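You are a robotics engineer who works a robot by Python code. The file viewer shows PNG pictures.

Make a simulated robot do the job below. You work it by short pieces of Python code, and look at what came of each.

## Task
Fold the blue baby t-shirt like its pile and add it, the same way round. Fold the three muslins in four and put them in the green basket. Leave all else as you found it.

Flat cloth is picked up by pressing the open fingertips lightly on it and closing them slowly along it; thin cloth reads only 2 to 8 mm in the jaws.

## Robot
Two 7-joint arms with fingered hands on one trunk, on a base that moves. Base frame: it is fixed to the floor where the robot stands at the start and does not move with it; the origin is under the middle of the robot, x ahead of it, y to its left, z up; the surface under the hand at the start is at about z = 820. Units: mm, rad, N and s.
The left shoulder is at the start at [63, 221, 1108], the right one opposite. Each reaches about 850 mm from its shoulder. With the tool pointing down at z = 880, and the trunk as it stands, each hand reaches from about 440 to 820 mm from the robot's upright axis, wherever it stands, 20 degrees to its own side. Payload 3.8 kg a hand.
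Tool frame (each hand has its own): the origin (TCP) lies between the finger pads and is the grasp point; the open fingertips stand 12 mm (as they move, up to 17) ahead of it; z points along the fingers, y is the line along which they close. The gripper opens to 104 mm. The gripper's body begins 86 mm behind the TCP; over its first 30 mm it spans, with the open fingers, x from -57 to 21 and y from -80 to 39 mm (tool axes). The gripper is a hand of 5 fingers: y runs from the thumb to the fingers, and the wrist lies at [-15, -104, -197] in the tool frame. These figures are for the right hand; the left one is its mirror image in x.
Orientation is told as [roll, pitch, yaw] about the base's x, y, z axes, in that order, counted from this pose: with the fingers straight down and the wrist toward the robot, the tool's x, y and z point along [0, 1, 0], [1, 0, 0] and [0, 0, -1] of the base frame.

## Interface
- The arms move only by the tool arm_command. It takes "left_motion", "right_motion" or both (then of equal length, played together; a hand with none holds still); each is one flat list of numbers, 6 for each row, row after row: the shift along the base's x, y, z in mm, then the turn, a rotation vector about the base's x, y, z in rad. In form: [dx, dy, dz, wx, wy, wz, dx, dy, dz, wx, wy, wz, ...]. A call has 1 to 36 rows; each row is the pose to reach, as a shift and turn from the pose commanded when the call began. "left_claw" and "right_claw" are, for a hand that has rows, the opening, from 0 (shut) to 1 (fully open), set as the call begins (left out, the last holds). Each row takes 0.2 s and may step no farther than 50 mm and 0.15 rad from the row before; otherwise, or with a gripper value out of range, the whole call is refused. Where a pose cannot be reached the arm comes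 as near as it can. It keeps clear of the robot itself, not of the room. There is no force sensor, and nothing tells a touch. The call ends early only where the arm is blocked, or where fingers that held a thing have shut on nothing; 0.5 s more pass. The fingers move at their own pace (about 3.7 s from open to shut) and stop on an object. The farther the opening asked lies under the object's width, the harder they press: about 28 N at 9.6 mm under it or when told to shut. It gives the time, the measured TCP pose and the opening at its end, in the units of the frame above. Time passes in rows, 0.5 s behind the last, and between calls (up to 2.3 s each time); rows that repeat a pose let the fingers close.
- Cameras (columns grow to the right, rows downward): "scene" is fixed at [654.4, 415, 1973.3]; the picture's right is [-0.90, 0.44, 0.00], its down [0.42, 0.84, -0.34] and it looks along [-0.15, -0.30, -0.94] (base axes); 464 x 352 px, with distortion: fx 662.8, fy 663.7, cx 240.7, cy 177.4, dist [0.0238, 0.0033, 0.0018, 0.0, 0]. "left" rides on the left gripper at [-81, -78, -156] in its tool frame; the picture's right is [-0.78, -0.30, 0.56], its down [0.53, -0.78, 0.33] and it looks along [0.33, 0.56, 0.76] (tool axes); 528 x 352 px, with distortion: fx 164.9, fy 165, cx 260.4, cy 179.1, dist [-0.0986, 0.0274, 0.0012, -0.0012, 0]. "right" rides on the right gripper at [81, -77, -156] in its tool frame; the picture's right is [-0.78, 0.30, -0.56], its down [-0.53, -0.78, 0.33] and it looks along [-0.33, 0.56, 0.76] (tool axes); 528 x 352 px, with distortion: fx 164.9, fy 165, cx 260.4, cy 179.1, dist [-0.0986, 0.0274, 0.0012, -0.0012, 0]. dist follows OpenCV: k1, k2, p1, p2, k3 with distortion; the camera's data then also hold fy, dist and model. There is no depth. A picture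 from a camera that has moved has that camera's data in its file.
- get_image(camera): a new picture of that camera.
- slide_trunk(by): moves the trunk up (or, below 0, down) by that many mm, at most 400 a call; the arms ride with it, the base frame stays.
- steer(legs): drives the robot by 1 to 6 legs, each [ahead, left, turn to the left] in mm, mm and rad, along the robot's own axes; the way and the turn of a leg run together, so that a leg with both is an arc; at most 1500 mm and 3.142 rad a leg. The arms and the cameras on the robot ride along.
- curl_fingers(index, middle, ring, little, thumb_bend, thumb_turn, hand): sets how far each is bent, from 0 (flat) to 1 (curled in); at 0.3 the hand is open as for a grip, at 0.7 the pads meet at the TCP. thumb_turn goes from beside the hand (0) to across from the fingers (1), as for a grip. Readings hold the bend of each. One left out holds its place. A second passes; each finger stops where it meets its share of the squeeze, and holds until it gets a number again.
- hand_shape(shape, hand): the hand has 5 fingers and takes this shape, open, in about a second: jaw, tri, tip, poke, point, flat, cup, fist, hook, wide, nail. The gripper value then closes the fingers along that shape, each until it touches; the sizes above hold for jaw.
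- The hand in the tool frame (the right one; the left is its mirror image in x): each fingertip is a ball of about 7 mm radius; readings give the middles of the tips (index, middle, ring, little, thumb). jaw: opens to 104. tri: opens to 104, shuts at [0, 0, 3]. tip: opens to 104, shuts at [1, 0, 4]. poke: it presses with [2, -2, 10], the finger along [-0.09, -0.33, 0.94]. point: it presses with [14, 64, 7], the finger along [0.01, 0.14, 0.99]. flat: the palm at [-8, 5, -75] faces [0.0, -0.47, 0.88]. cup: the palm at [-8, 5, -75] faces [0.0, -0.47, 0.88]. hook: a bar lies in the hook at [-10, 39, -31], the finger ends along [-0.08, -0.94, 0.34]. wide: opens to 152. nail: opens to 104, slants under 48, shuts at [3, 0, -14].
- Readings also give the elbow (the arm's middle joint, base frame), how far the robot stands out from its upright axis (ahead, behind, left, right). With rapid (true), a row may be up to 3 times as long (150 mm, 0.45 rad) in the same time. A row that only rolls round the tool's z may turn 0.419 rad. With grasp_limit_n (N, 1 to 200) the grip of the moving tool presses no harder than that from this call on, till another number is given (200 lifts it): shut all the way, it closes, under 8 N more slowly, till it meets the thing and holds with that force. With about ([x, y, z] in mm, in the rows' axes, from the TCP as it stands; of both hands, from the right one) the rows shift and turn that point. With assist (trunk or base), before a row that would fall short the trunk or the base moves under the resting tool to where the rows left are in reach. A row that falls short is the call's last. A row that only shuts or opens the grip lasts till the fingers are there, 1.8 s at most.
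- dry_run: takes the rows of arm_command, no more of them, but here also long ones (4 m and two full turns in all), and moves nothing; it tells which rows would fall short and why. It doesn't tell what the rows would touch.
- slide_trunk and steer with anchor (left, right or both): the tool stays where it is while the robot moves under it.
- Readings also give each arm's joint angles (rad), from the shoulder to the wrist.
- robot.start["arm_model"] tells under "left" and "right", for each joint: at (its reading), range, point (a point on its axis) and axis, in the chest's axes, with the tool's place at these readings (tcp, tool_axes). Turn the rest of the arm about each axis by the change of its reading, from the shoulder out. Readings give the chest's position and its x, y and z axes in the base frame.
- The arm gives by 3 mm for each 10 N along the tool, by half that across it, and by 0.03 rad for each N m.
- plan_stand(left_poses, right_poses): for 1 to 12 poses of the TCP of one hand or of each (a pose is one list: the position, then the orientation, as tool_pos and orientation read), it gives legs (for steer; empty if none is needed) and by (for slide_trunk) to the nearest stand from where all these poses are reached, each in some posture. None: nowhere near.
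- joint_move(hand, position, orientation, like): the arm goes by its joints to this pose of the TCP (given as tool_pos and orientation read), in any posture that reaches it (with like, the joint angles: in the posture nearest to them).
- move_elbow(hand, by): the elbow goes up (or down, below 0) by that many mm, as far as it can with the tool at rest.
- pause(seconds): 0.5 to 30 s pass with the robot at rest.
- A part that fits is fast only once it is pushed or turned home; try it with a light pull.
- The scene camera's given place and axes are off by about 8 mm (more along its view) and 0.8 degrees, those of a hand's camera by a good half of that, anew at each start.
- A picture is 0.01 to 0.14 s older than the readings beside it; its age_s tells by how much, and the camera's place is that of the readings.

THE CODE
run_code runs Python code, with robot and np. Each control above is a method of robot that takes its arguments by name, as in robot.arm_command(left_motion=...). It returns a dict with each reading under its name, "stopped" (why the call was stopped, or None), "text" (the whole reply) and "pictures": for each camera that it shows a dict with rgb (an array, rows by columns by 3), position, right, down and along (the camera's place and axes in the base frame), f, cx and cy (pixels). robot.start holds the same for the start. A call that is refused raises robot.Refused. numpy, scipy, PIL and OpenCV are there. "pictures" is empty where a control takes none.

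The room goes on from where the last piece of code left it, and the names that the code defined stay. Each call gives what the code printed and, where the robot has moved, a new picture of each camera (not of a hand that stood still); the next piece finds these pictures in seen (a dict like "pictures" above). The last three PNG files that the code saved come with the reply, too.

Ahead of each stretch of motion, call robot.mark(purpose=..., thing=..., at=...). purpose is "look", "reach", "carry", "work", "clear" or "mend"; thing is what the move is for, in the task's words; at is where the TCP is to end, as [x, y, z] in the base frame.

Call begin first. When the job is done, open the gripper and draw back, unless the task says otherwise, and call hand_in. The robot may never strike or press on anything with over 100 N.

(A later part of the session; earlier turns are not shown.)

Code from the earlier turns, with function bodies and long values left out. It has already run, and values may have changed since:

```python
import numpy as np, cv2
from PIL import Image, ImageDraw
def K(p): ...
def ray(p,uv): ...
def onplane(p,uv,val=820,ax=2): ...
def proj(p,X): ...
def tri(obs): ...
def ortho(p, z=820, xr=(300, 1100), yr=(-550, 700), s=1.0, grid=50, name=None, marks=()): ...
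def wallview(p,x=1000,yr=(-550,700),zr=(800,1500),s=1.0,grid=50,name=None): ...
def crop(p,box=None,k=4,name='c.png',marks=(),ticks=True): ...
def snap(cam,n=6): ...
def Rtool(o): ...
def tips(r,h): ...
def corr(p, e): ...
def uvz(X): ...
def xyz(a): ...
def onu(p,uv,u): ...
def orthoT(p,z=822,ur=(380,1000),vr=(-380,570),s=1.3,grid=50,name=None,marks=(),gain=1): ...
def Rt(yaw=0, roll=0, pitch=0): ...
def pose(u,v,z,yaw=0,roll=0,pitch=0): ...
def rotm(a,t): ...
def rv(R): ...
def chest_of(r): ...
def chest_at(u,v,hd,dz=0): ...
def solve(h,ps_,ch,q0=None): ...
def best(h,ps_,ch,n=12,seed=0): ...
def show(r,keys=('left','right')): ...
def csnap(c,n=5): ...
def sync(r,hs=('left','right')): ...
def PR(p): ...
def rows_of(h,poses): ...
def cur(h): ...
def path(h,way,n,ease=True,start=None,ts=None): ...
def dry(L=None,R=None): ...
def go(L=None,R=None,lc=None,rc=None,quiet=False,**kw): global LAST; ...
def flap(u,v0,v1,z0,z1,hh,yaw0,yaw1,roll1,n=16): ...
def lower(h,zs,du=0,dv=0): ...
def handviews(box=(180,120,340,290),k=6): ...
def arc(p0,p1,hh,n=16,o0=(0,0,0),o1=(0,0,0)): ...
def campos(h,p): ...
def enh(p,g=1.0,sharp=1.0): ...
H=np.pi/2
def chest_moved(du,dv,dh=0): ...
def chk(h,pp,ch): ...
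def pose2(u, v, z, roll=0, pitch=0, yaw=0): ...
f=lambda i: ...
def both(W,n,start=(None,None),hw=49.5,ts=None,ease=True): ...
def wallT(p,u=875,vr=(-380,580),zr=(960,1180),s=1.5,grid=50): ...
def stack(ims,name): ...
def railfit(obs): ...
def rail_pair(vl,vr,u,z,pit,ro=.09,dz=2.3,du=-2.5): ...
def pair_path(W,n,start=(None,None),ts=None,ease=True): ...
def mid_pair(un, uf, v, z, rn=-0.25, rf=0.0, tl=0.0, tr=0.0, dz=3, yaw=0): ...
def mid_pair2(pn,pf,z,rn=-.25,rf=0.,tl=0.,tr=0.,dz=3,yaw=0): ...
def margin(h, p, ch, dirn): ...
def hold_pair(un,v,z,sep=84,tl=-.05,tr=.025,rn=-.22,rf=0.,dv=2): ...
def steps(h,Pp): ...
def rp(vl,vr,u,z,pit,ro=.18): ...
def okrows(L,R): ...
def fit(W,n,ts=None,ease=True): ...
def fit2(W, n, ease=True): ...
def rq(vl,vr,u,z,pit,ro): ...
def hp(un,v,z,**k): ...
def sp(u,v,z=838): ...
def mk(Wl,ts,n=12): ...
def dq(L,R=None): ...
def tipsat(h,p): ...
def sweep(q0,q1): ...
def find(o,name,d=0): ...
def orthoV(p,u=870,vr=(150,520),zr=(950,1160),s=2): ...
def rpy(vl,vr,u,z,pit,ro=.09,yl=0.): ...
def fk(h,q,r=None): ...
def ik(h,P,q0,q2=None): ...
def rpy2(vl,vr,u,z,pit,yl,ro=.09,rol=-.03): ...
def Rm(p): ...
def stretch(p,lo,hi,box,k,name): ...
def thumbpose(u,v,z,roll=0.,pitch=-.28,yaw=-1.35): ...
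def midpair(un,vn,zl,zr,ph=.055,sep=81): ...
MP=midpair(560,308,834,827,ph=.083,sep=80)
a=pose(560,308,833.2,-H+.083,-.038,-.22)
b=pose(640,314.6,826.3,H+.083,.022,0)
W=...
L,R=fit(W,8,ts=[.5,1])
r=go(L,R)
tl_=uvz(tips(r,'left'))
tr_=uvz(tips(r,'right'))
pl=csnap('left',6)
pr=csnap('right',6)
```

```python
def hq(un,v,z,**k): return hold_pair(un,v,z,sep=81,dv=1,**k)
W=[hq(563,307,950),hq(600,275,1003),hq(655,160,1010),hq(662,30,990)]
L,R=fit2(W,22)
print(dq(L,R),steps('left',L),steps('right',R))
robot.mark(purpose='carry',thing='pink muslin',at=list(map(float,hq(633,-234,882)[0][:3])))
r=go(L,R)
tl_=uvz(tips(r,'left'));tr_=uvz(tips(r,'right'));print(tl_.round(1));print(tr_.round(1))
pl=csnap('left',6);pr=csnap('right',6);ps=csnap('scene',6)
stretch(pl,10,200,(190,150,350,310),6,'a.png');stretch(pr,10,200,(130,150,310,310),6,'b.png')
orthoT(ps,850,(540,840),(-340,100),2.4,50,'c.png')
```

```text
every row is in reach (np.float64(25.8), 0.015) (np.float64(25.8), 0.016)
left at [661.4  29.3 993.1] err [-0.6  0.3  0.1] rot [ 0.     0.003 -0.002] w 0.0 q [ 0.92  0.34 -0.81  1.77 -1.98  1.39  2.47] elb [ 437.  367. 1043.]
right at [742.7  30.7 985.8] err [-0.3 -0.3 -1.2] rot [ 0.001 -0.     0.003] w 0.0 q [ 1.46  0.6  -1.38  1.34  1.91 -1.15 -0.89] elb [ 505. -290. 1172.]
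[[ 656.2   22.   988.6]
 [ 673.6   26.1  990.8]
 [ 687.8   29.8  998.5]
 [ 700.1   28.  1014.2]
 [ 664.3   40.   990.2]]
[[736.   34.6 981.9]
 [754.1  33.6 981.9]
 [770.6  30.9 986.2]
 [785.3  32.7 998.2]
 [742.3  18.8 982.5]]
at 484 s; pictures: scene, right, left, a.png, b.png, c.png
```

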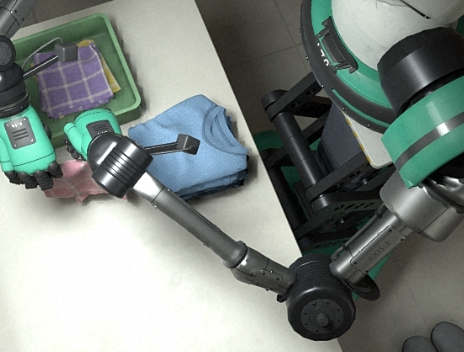

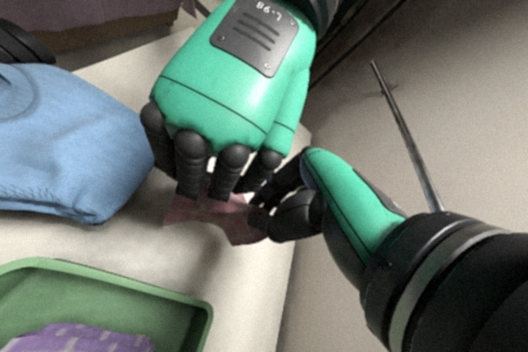

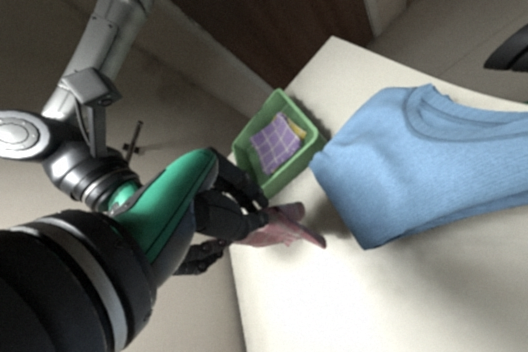

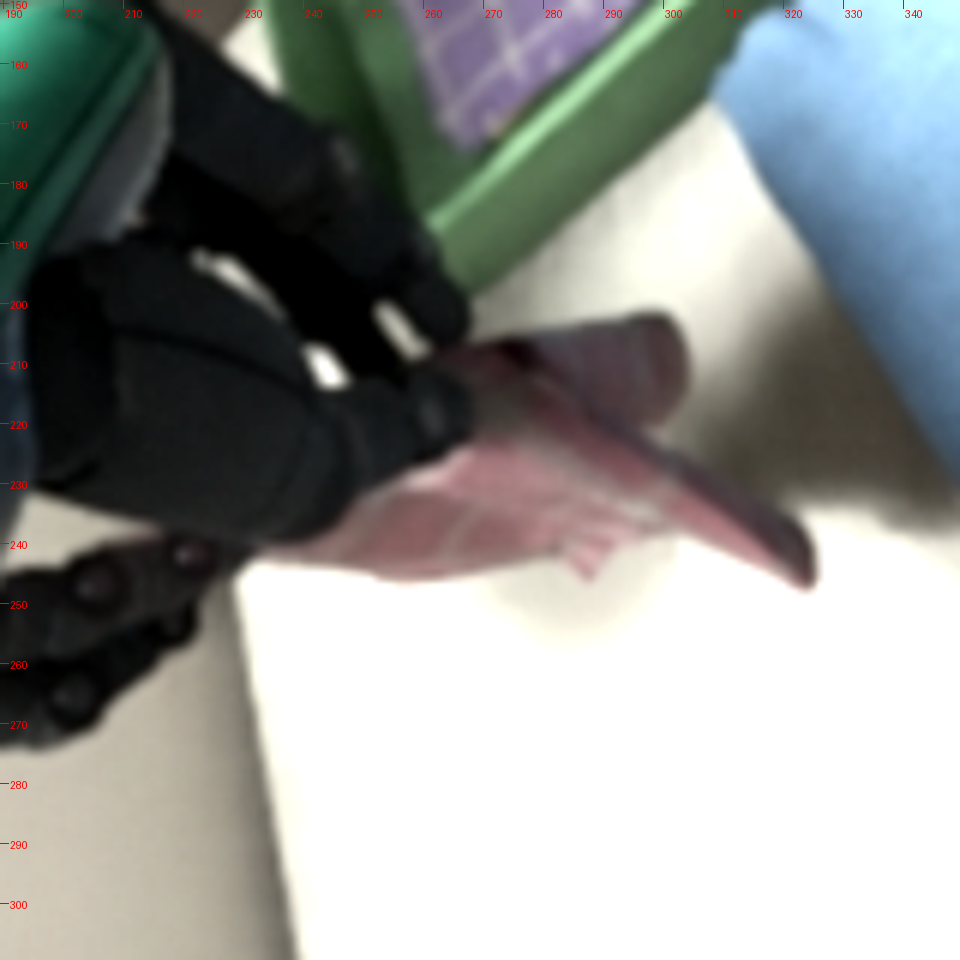

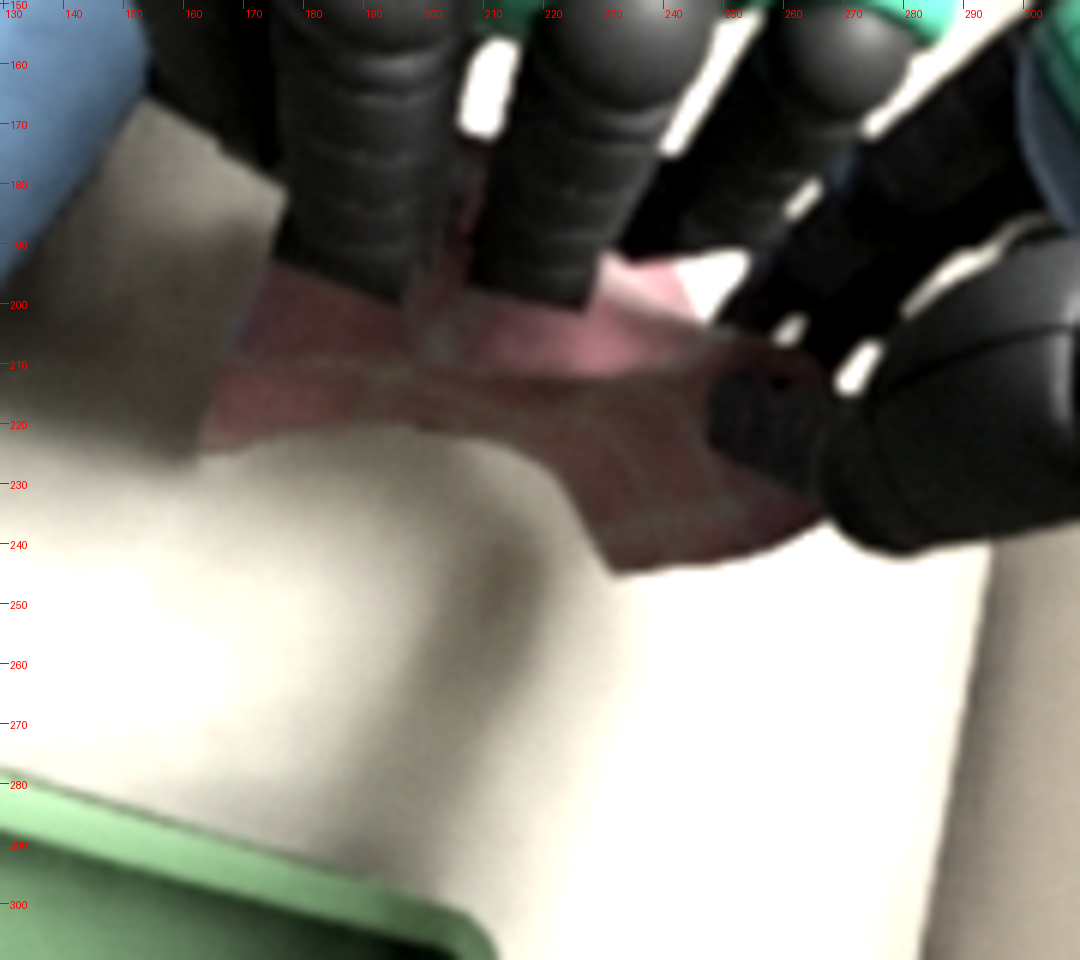

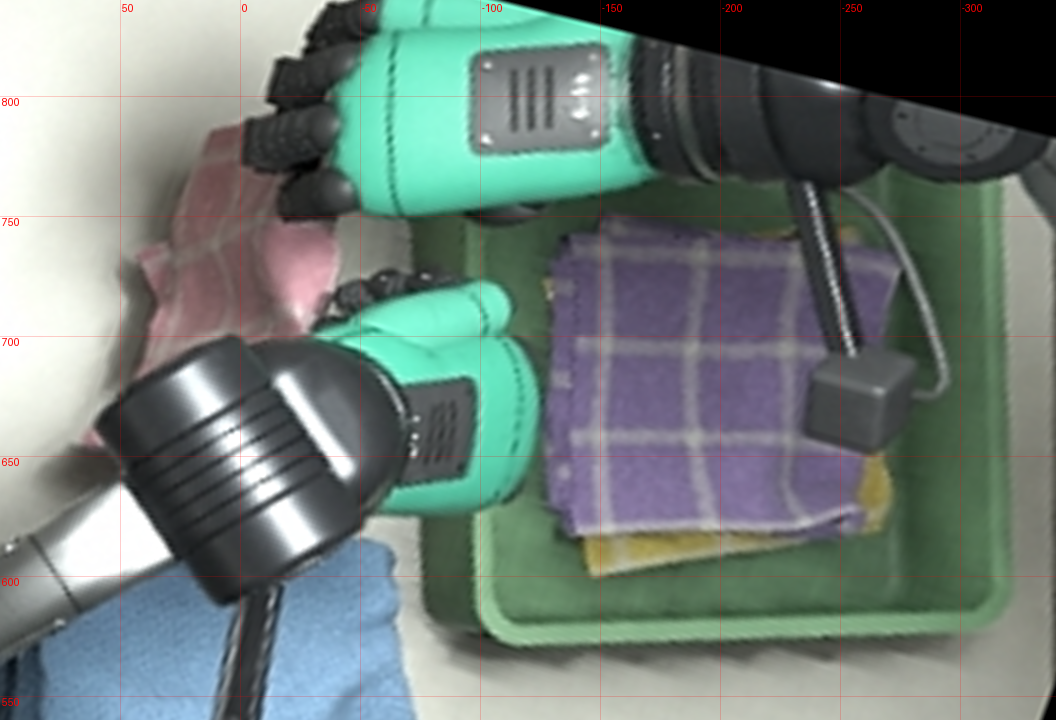

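```python
ps=csnap('scene',10);pl=csnap('left',10);pr=csnap('right',10)
crop(ps,(25,150,145,220),9,'a.png')
stretch(pl,20,230,(225,190,335,260),10,'b.png')
stretch(pr,15,130,(150,175,280,255),9,'c.png')
def sp(u,v,z=850): return tuple(proj(ps,xyz([[u,v,z]]))[0])
for nm,a,b in (('c3',sp(733,43),(287,246)),('foldend L',sp(654,67),(324,248)),('c2?',sp(782,14),(257,246))):
    X,res=tri([(ps,a),(pl,b)]);print(nm,np.round(a,1),uvz(X).round(0),np.round(res,1))
print(uvz(pl['position']),uvz(pr['position']))
```

```text
c3 [ 80.1 202.2] [731.  49. 868.] [1.2 1.2]
foldend L [127.2 199.3] [653.  82. 896.] [1.6 1.6]
c2? [ 48.6 196.9] [775.  32. 898.] [1.9 1.9]
[ 547.611  114.179 1120.765] [ 663.407  -50.585 1139.763]
at 484 s; pictures: a.png, b.png, c.png
```

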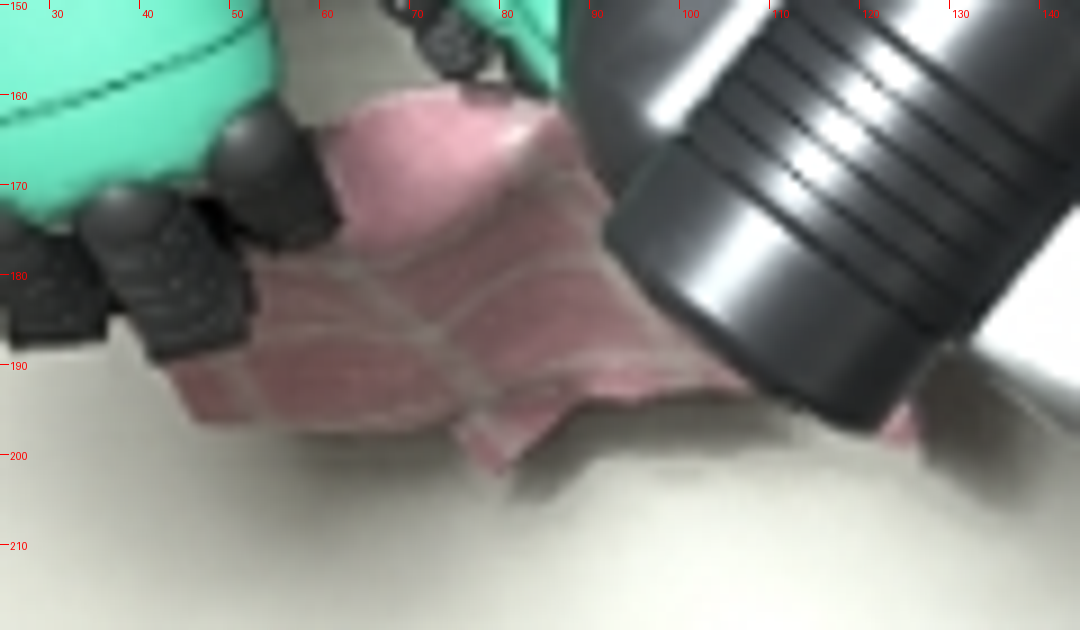

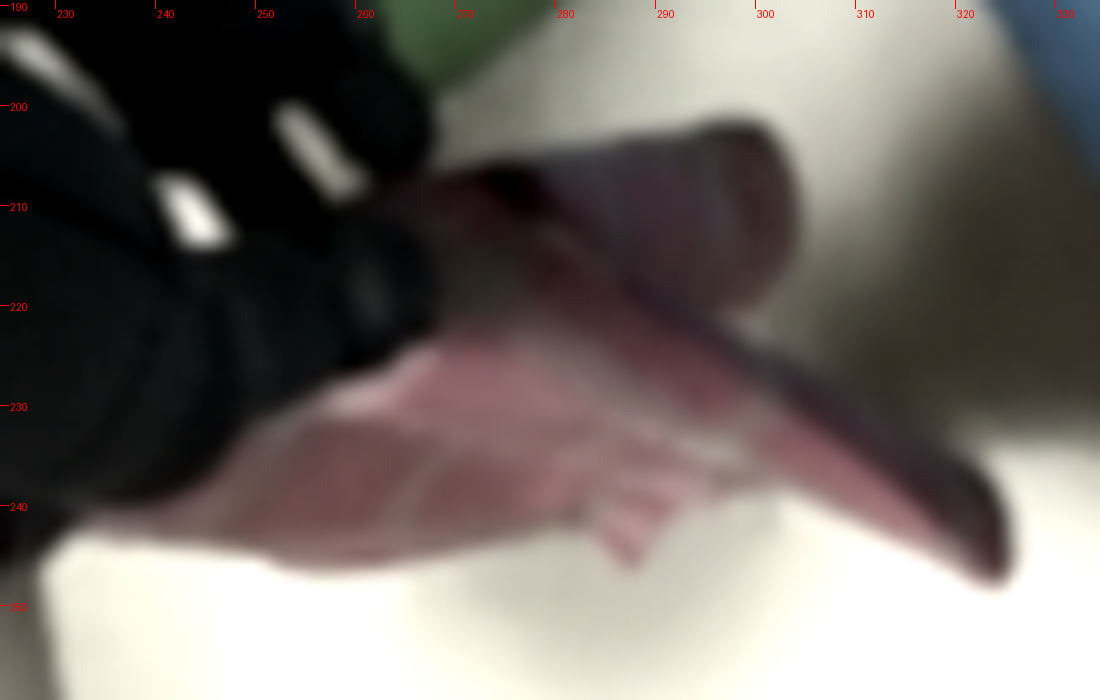

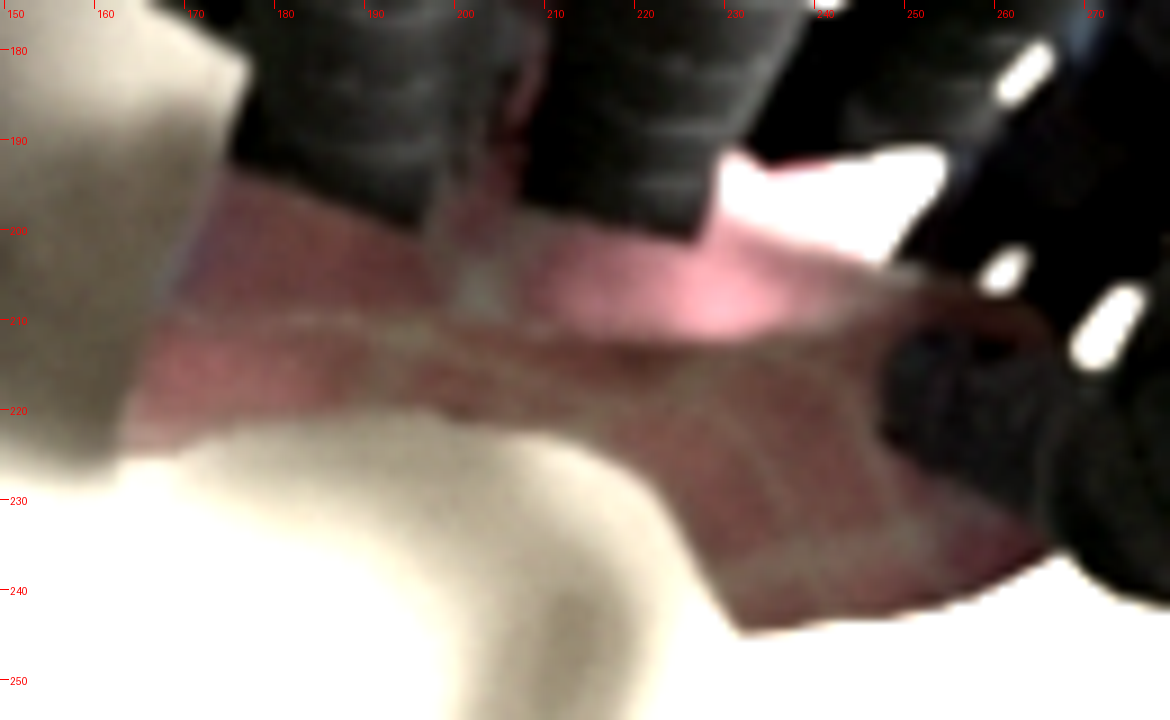

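```python
pl=csnap('left',25);ps=csnap('scene',16)
pts={'c2':(46.5,196),'1x7':(52.5,194.5),'2x6':(72.5,186.5),'2x5':(63.5,178.5),'3x6':(91,178),'c3':(80,202.2)}
box=(225,205,330,260);k=12
a=pl['rgb'].astype(np.float32);g=cv2.GaussianBlur(a,(0,0),2.5);a=a+1.2*(a-g)
a=(255*np.clip((a-50)/150,0,1)).astype(np.uint8)
im=Image.fromarray(a).crop(box).resize(((box[2]-box[0])*k,(box[3]-box[1])*k),Image.BICUBIC);im.save('a.png');d=ImageDraw.Draw(im)
for (nm,px),col in zip(pts.items(),['red','blue','green','yellow','cyan','magenta']):
    for z in range(860,961,20):
        X=np.array(onplane(ps,px,z)).reshape(-1,3);w=proj(pl,X)[0];x,y=(w[0]+.5-box[0])*k,(w[1]+.5-box[1])*k
        d.ellipse([x-3,y-3,x+3,y+3],outline=col);d.text((x+3,y),nm+':'+str(z) if z in(860,960) else str(z),fill=col)
im.save('b.png')
a=ps['rgb'].astype(np.float32);g=cv2.GaussianBlur(a,(0,0),2);a=a+1.2*(a-g)
q=dict(ps);q['rgb']=(255*np.clip((a-50)/130,0,1)).astype(np.uint8);crop(q,(35,150,135,210),12,'c.png')
```

```text
at 484 s; pictures: a.png, b.png, c.png
```

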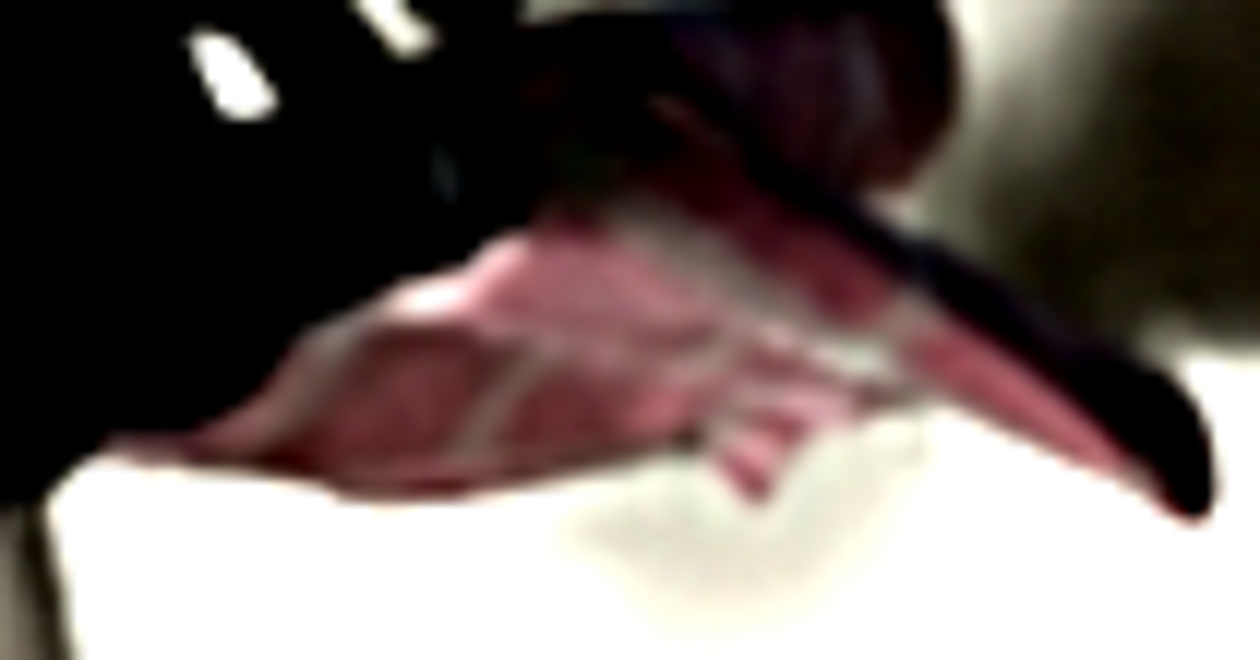

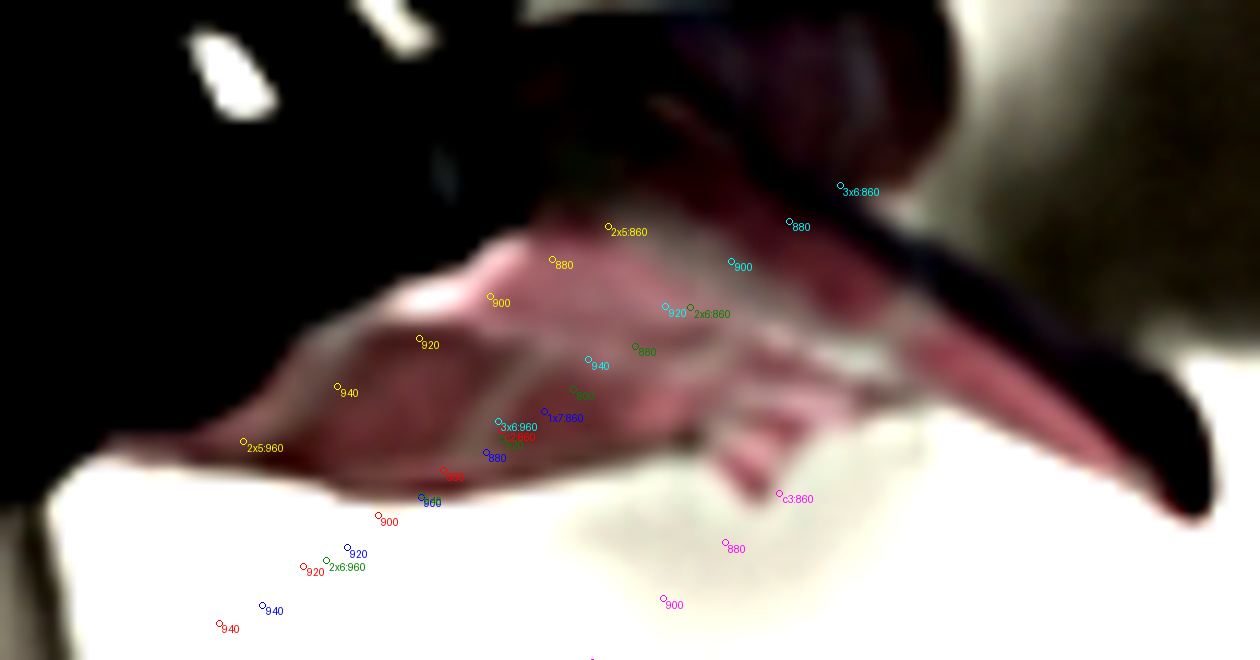

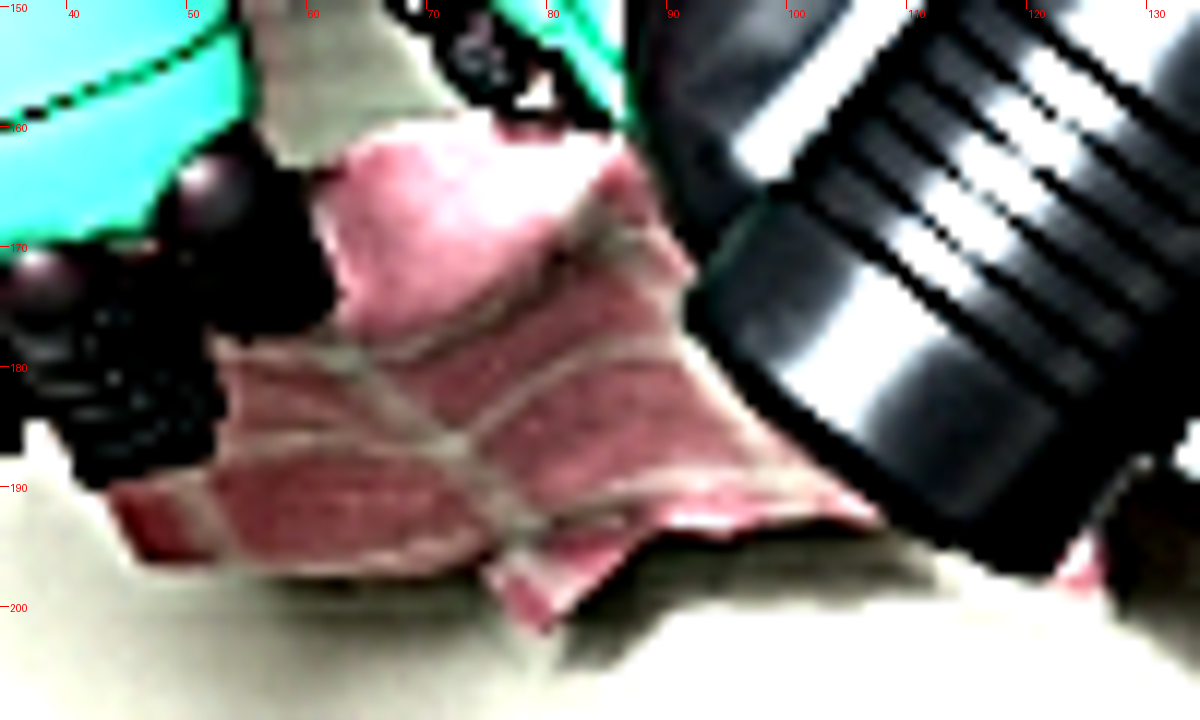

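```python
W=[hq(662,8,963),hq(656,-45,948),hq(644,-110,941),hq(637,-170,924,tl=-.07),hq(634,-213,902,tl=-.1),hq(633,-236,883,tl=-.13)]
L,R=fit2(W,18)
print(dq(L,R),steps('left',L),steps('right',R))
r=go(L,R)
pl=csnap('left',6);pr=csnap('right',6);ps=csnap('scene',6)
orthoT(ps,855,(540,840),(-340,-40),3.2,50,'a.png',gain=1.2)
orthoT(pl,860,(540,840),(-340,-40),3.2,50,'b.png',gain=1.2)
orthoT(pr,855,(540,840),(-340,-40),3.2,50,'c.png',gain=1.2)
```

```text
every row is in reach (np.float64(21.7), 0.011) (np.float64(21.7), 0.0)
left at [ 633.3 -236.9  885.8] err [ 0.3  0.1 -0.2] rot [ 0.003 -0.002  0.   ] w 0.0 q [ 1.19 -0.25 -1.48  1.05 -1.96  0.73  2.7 ] elb [ 471.  191. 1096.]
right at [ 713.5 -235.9  879.3] err [-0.5 -0.9 -0.7] rot [0.001 0.002 0.003] w 0.0 q [ 1.19  1.06 -1.32  1.25  2.1  -1.26 -1.51] elb [ 412. -395. 1147.]
at 489 s; pictures: scene, right, left, a.png, b.png, c.png
```

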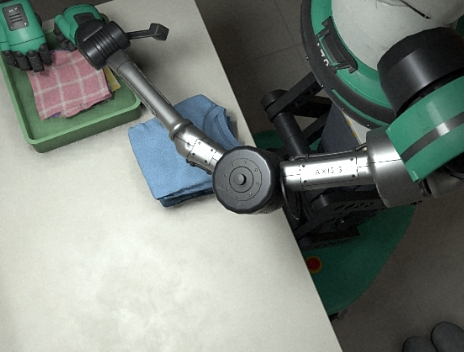

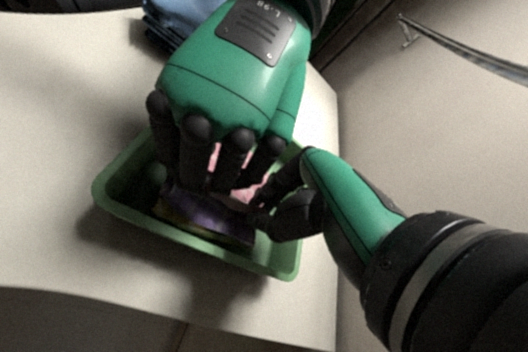

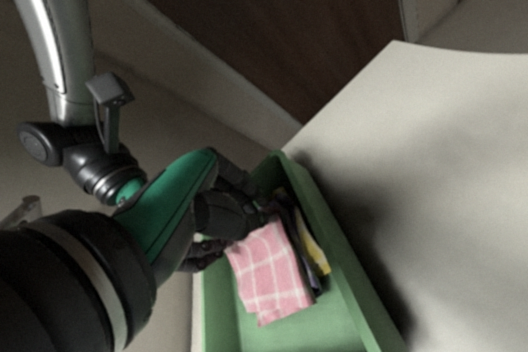

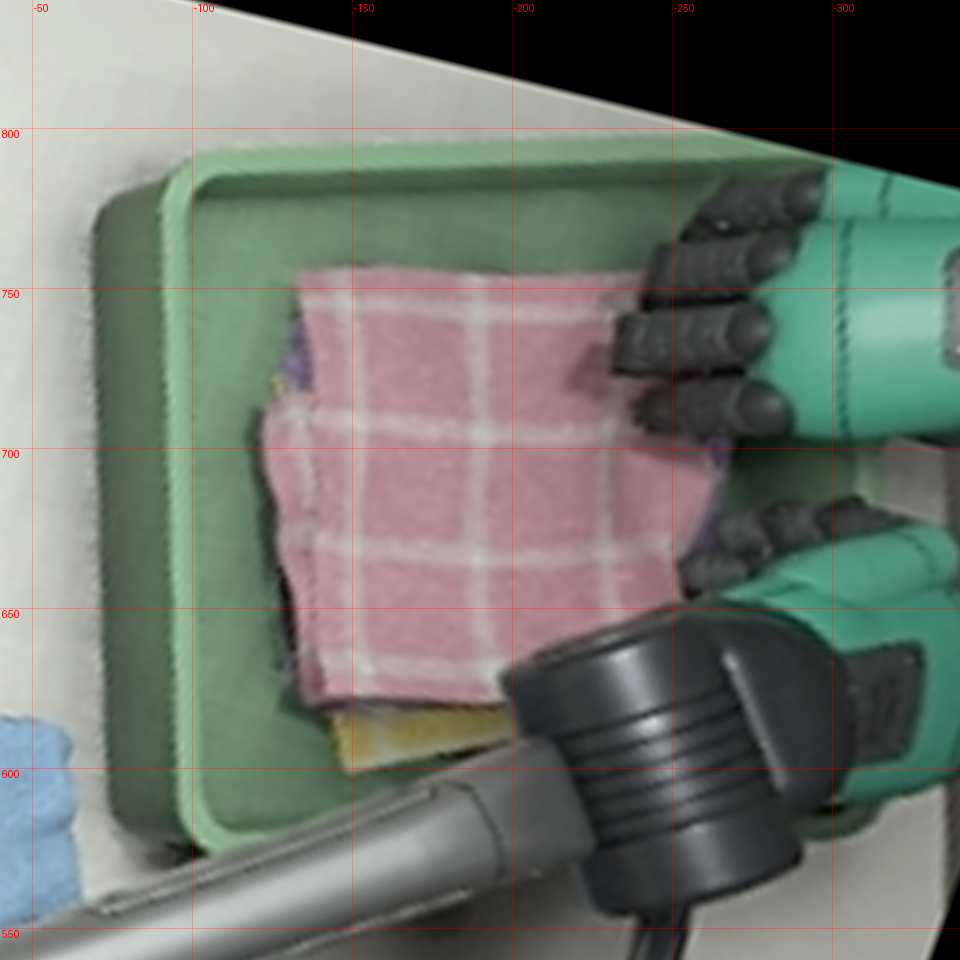

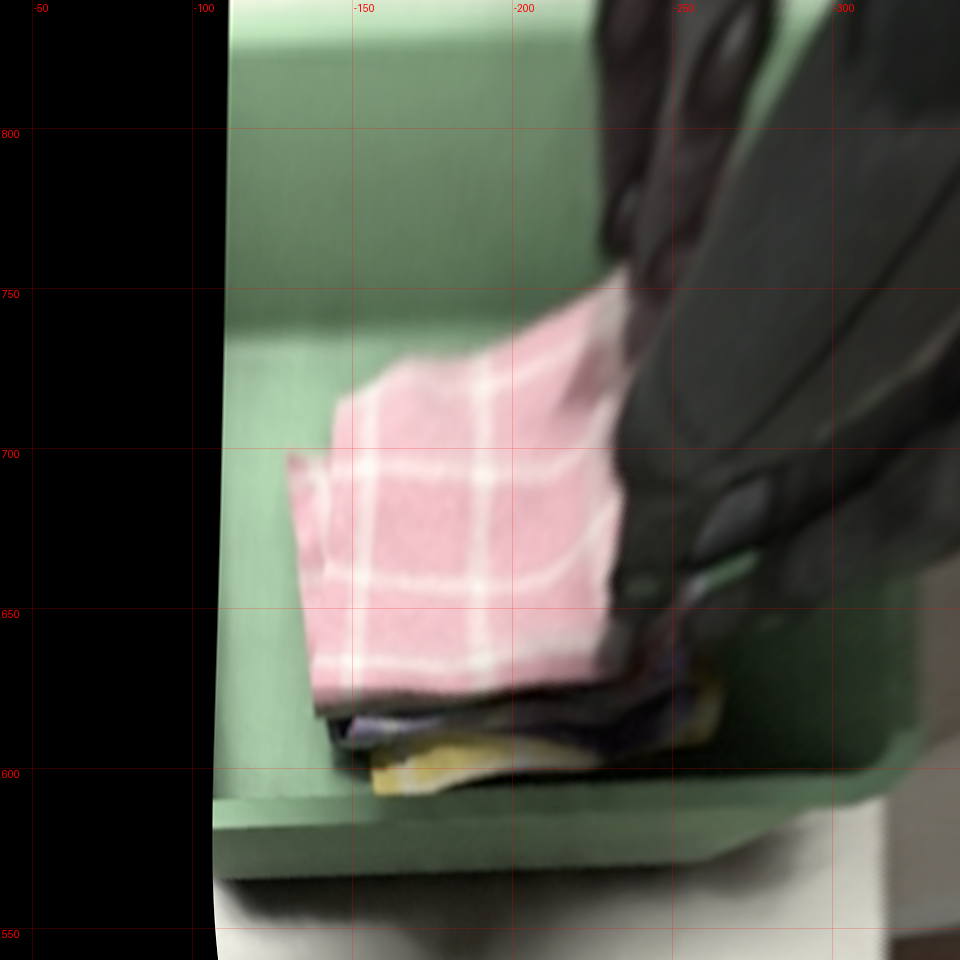

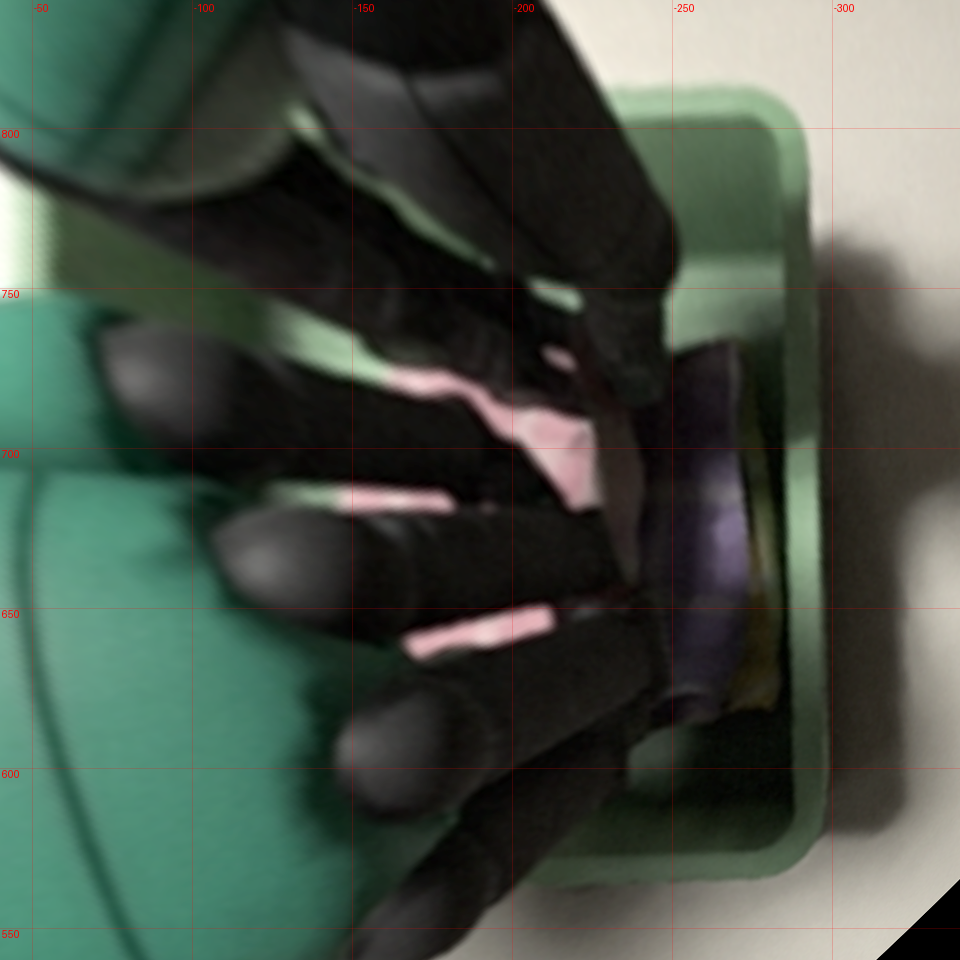

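```python
pl=csnap('left',16);ps=csnap('scene',16)
crop(ps,(20,40,125,135),10,'a.png');stretch(pl,0,230,(215,205,340,335),8,'b.png')
def lp(u,v,z=860): return tuple(proj(pl,xyz([[u,v,z]]))[0])
for nm,a,b in (('c2',sp(756,-133,855),lp(715,-145)),('c3',sp(713,-120,855),lp(698,-130)),('foldend',sp(622,-137,855),lp(624,-138)),('2x6',sp(704,-189,855),lp(692,-190))):
    X,res=tri([(ps,a),(pl,b)]);print(nm,np.round(a,1),np.round(b,1),uvz(X).round(0),np.round(res,1))
```

```text
c2 [ 40.4 119.9] [246.4 312.3] [ 759. -146.  828.] [1.1 1.1]
c3 [ 65.2 118.4] [257.7 326.3] [ 715. -127.  845.] [1.8 1.8]
foldend [110.2  95.1] [309. 305.] [ 623. -137.  859.] [1.9 1.9]
2x6 [59.8 85.4] [251.7 267.5] [ 705. -193.  849.] [0.5 0.5]
at 489 s; pictures: a.png, b.png
```

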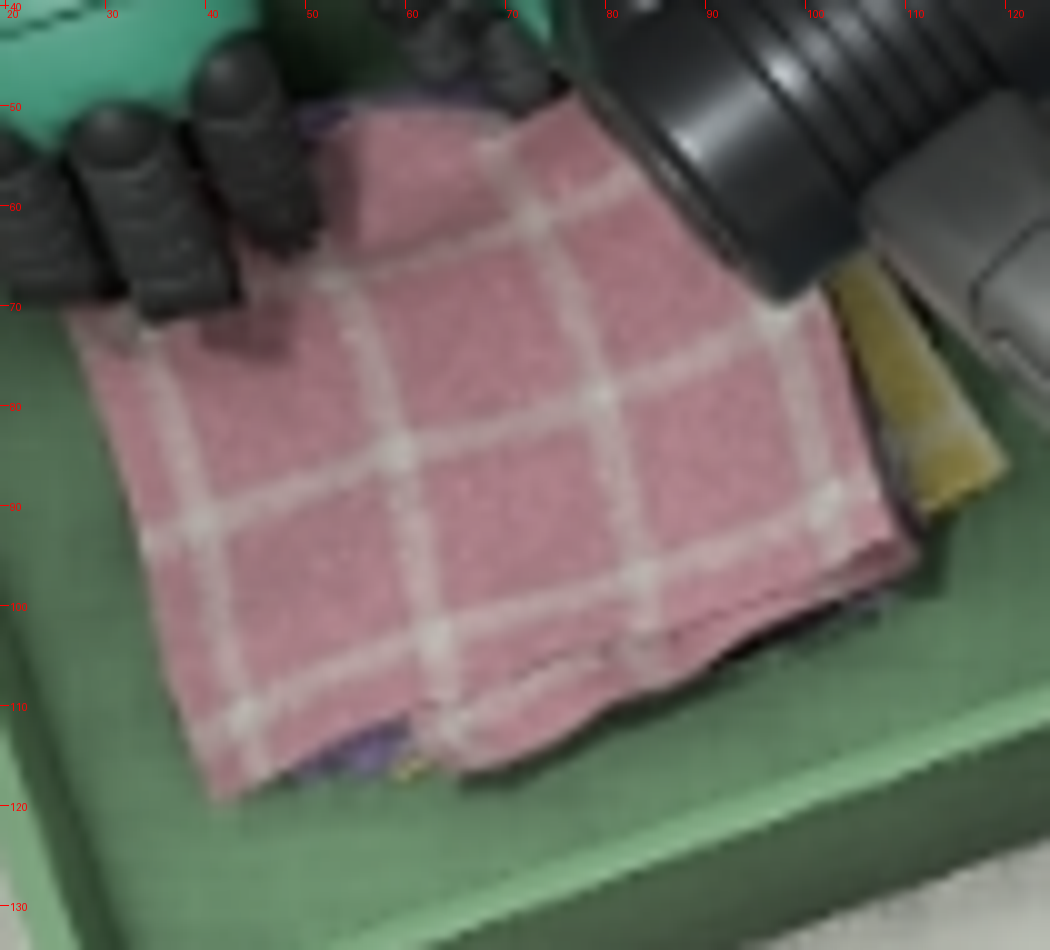

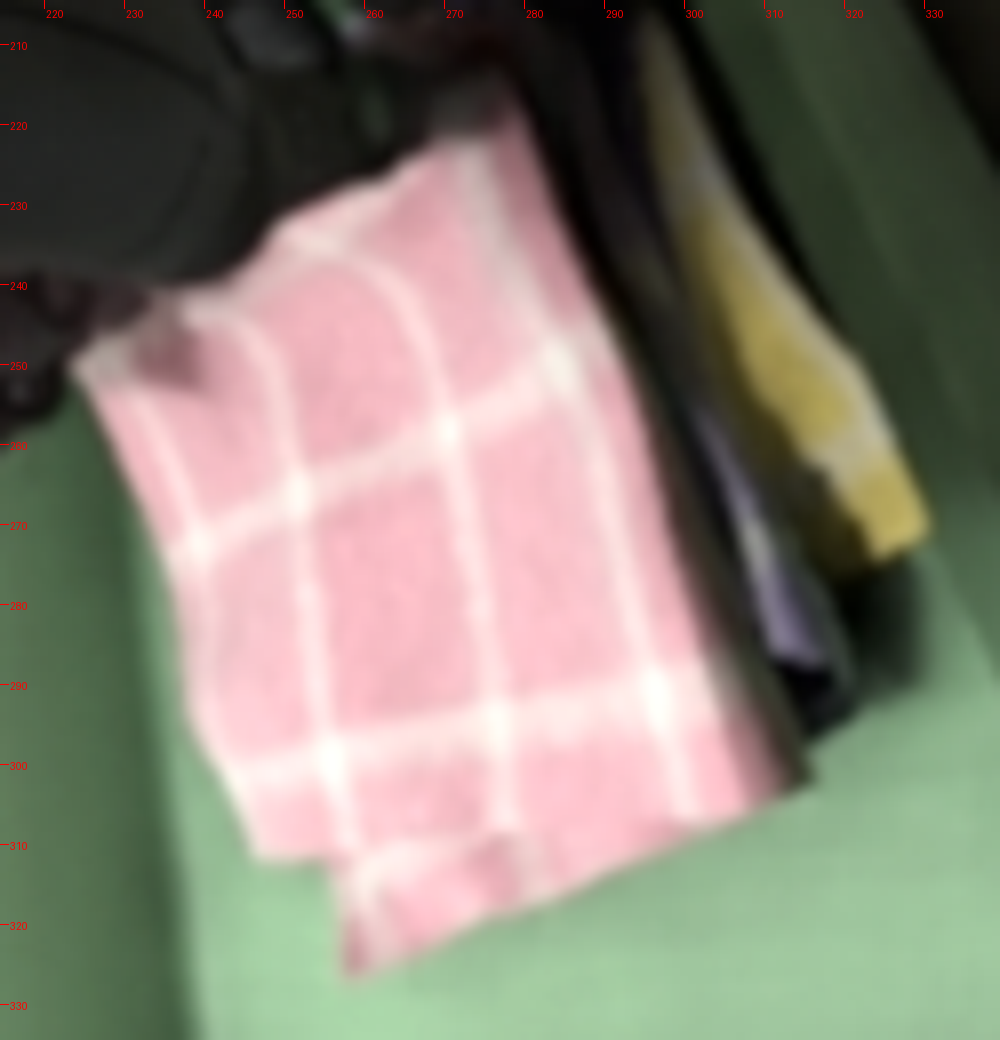

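```python
W=[hq(634,-207,922,tl=-.1),hq(640,-168,972,tl=-.06),hq(650,-110,1014),hq(660,20,1020),hq(650,170,1020),hq(595,280,1008),hq(562,316,972)]
L,R=fit2(W,28)
print(len(L),dq(L,R),steps('left',L),steps('right',R))
robot.mark(purpose='mend',thing='pink muslin',at=list(map(float,L[-1][:3])))
r=go(L,R)
pl=csnap('left',8);pr=csnap('right',8);ps=csnap('scene',6)
orthoT(pl,866,(500,740),(220,420),4,25,'a.png',gain=1.4)
orthoT(pr,866,(500,740),(220,420),4,25,'b.png',gain=1.6)
orthoT(ps,850,(540,840),(-340,-40),3,50,'c.png',gain=1.2)
```

```text
28 every row is in reach (np.float64(31.2), 0.015) (np.float64(31.2), 0.0)
left at [561.5 315.5 974.5] err [-0.5  0.5 -0.5] rot [-0.005  0.    -0.   ] w 0.0 q [ 1.02  1.53 -1.1   2.13 -1.07  0.98  1.82] elb [ 237.  570. 1205.]
right at [642.6 316.6 968.9] err [-0.4 -0.4 -0.1] rot [ 0.005 -0.     0.003] w 0.0 q [ 1.51 -0.08 -1.54  1.11  1.69 -0.91 -0.42] elb [ 526.  -95. 1176.]
at 496 s; pictures: scene, right, left, a.png, b.png, c.png
```

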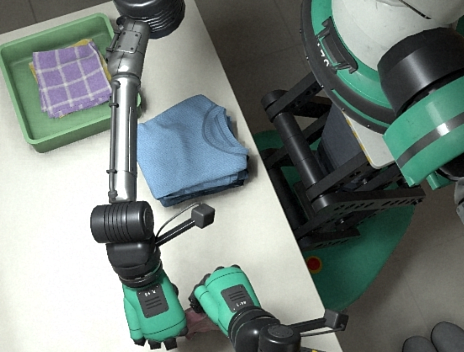

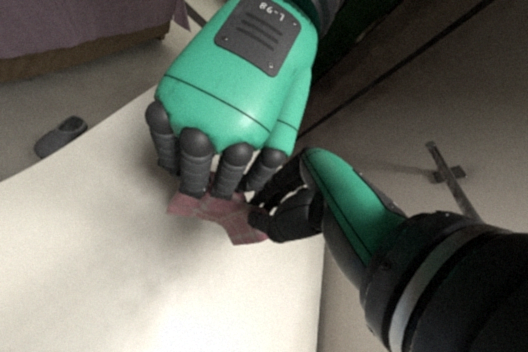

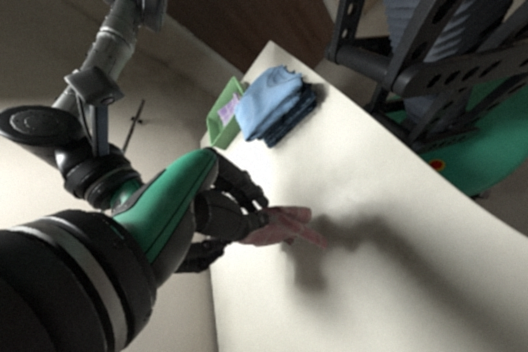

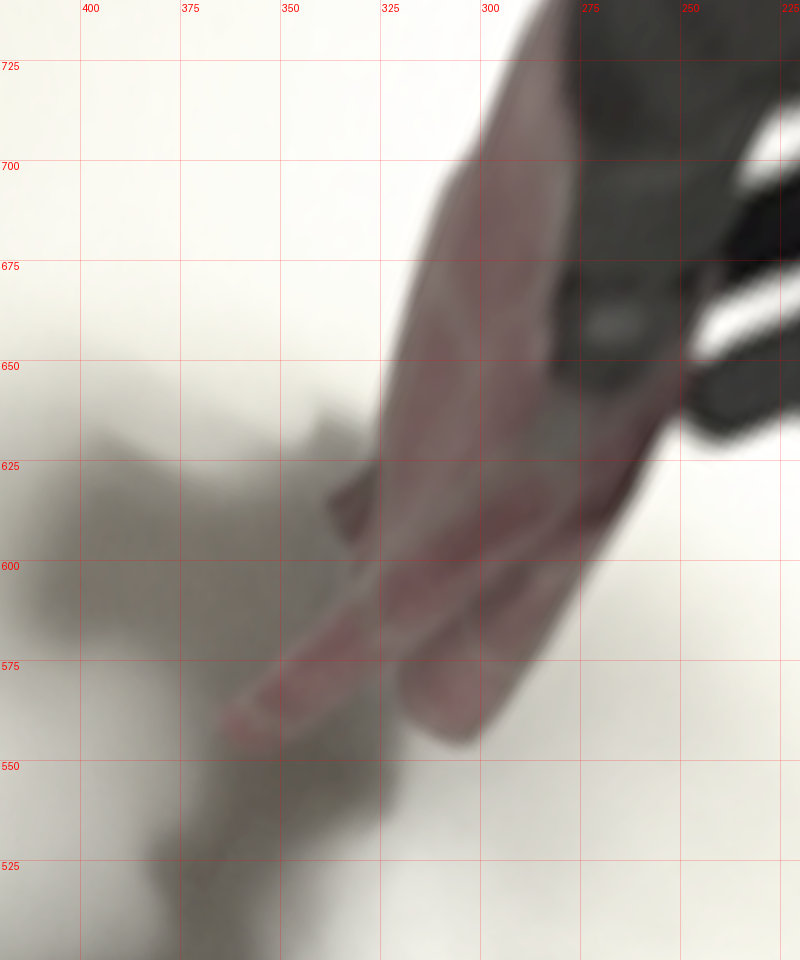

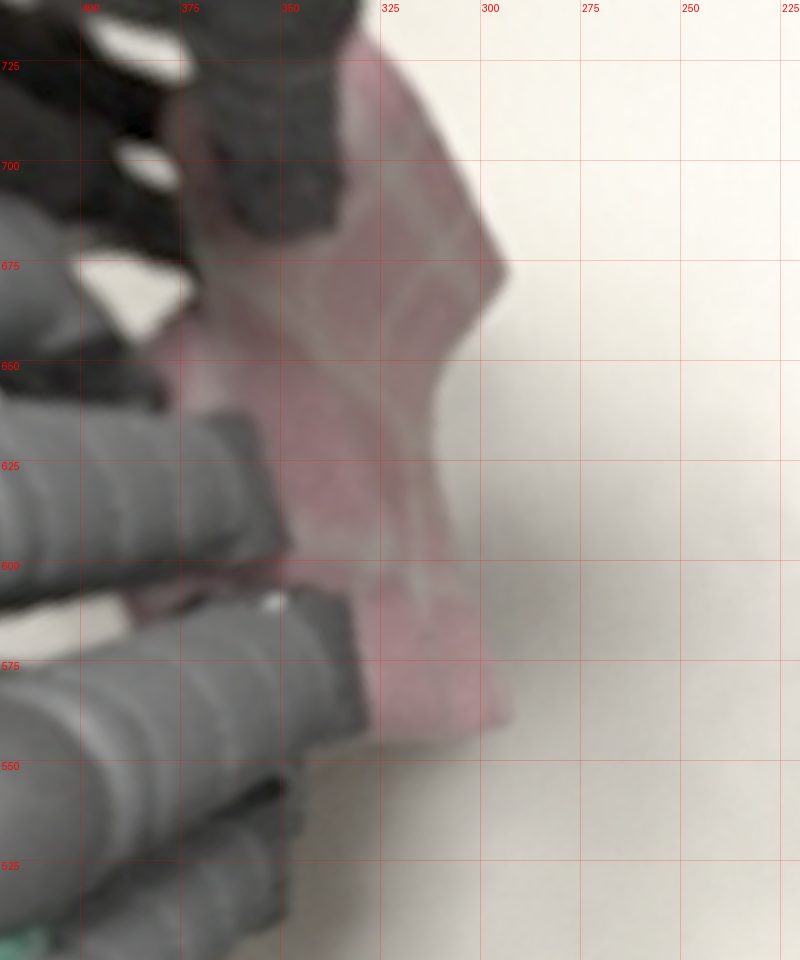

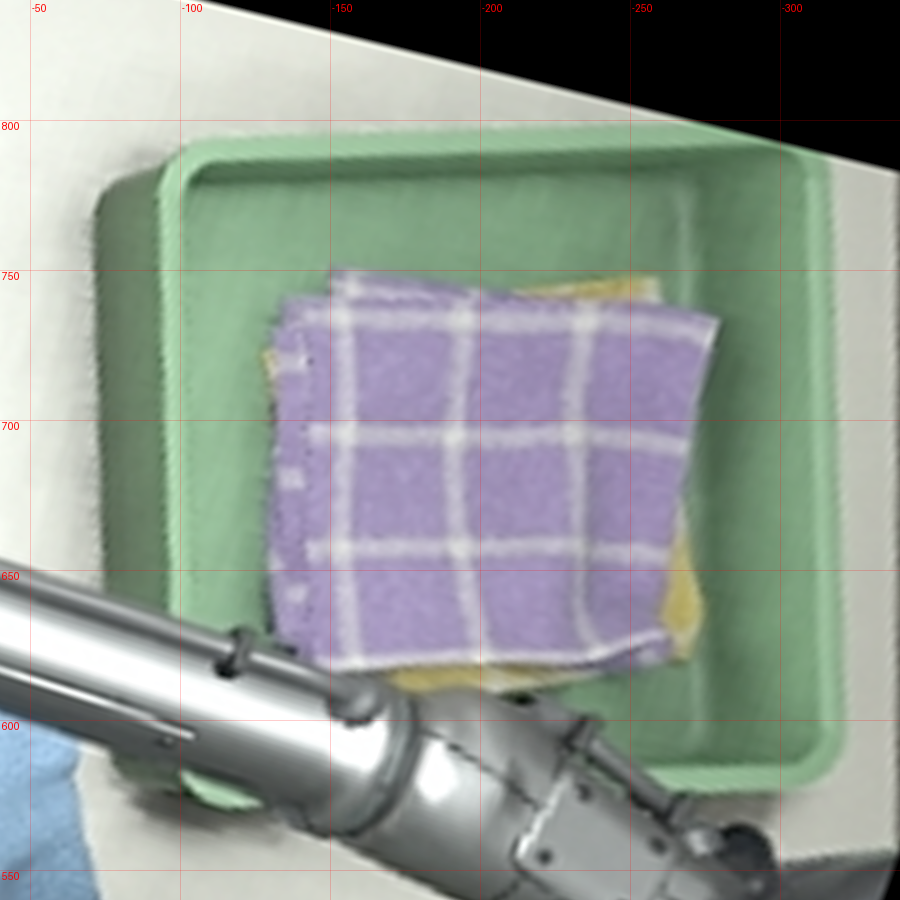

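```python
W=[hq(562,311,946),hq(562,300,931),hq(562,312,917),hq(562,326,899),hq(562,326,878),hq(562,321,862)]
L,R=fit(W,15,ts=[.17,.33,.5,.67,.84,1],ease=False)
print(len(L),dq(L,R))
r=go(L,R)
pl=csnap('left',6);pr=csnap('right',6);ps=csnap('scene',6)
orthoT(pl,830,(500,740),(180,460),3.4,25,'a.png',gain=1.3)
orthoT(pr,826,(500,740),(180,460),3.4,25,'b.png',gain=1.4)
```

```text
15 every row is in reach
left at [561.7 319.9 865.3] err [-0.3 -0.1  0.3] rot [-0.004  0.002  0.003] w 0.0 q [ 0.85  1.43 -1.21  1.99 -1.14  0.79  1.64] elb [ 255.  566. 1174.]
right at [643.1 321.2 857.9] err [ 0.1 -0.8 -1.1] rot [0.005 0.002 0.001] w 0.0 q [ 1.31 -0.16 -1.6   0.92  1.65 -0.79 -0.58] elb [ 506.  -73. 1120.]
at 500 s; pictures: scene, right, left, a.png, b.png
```

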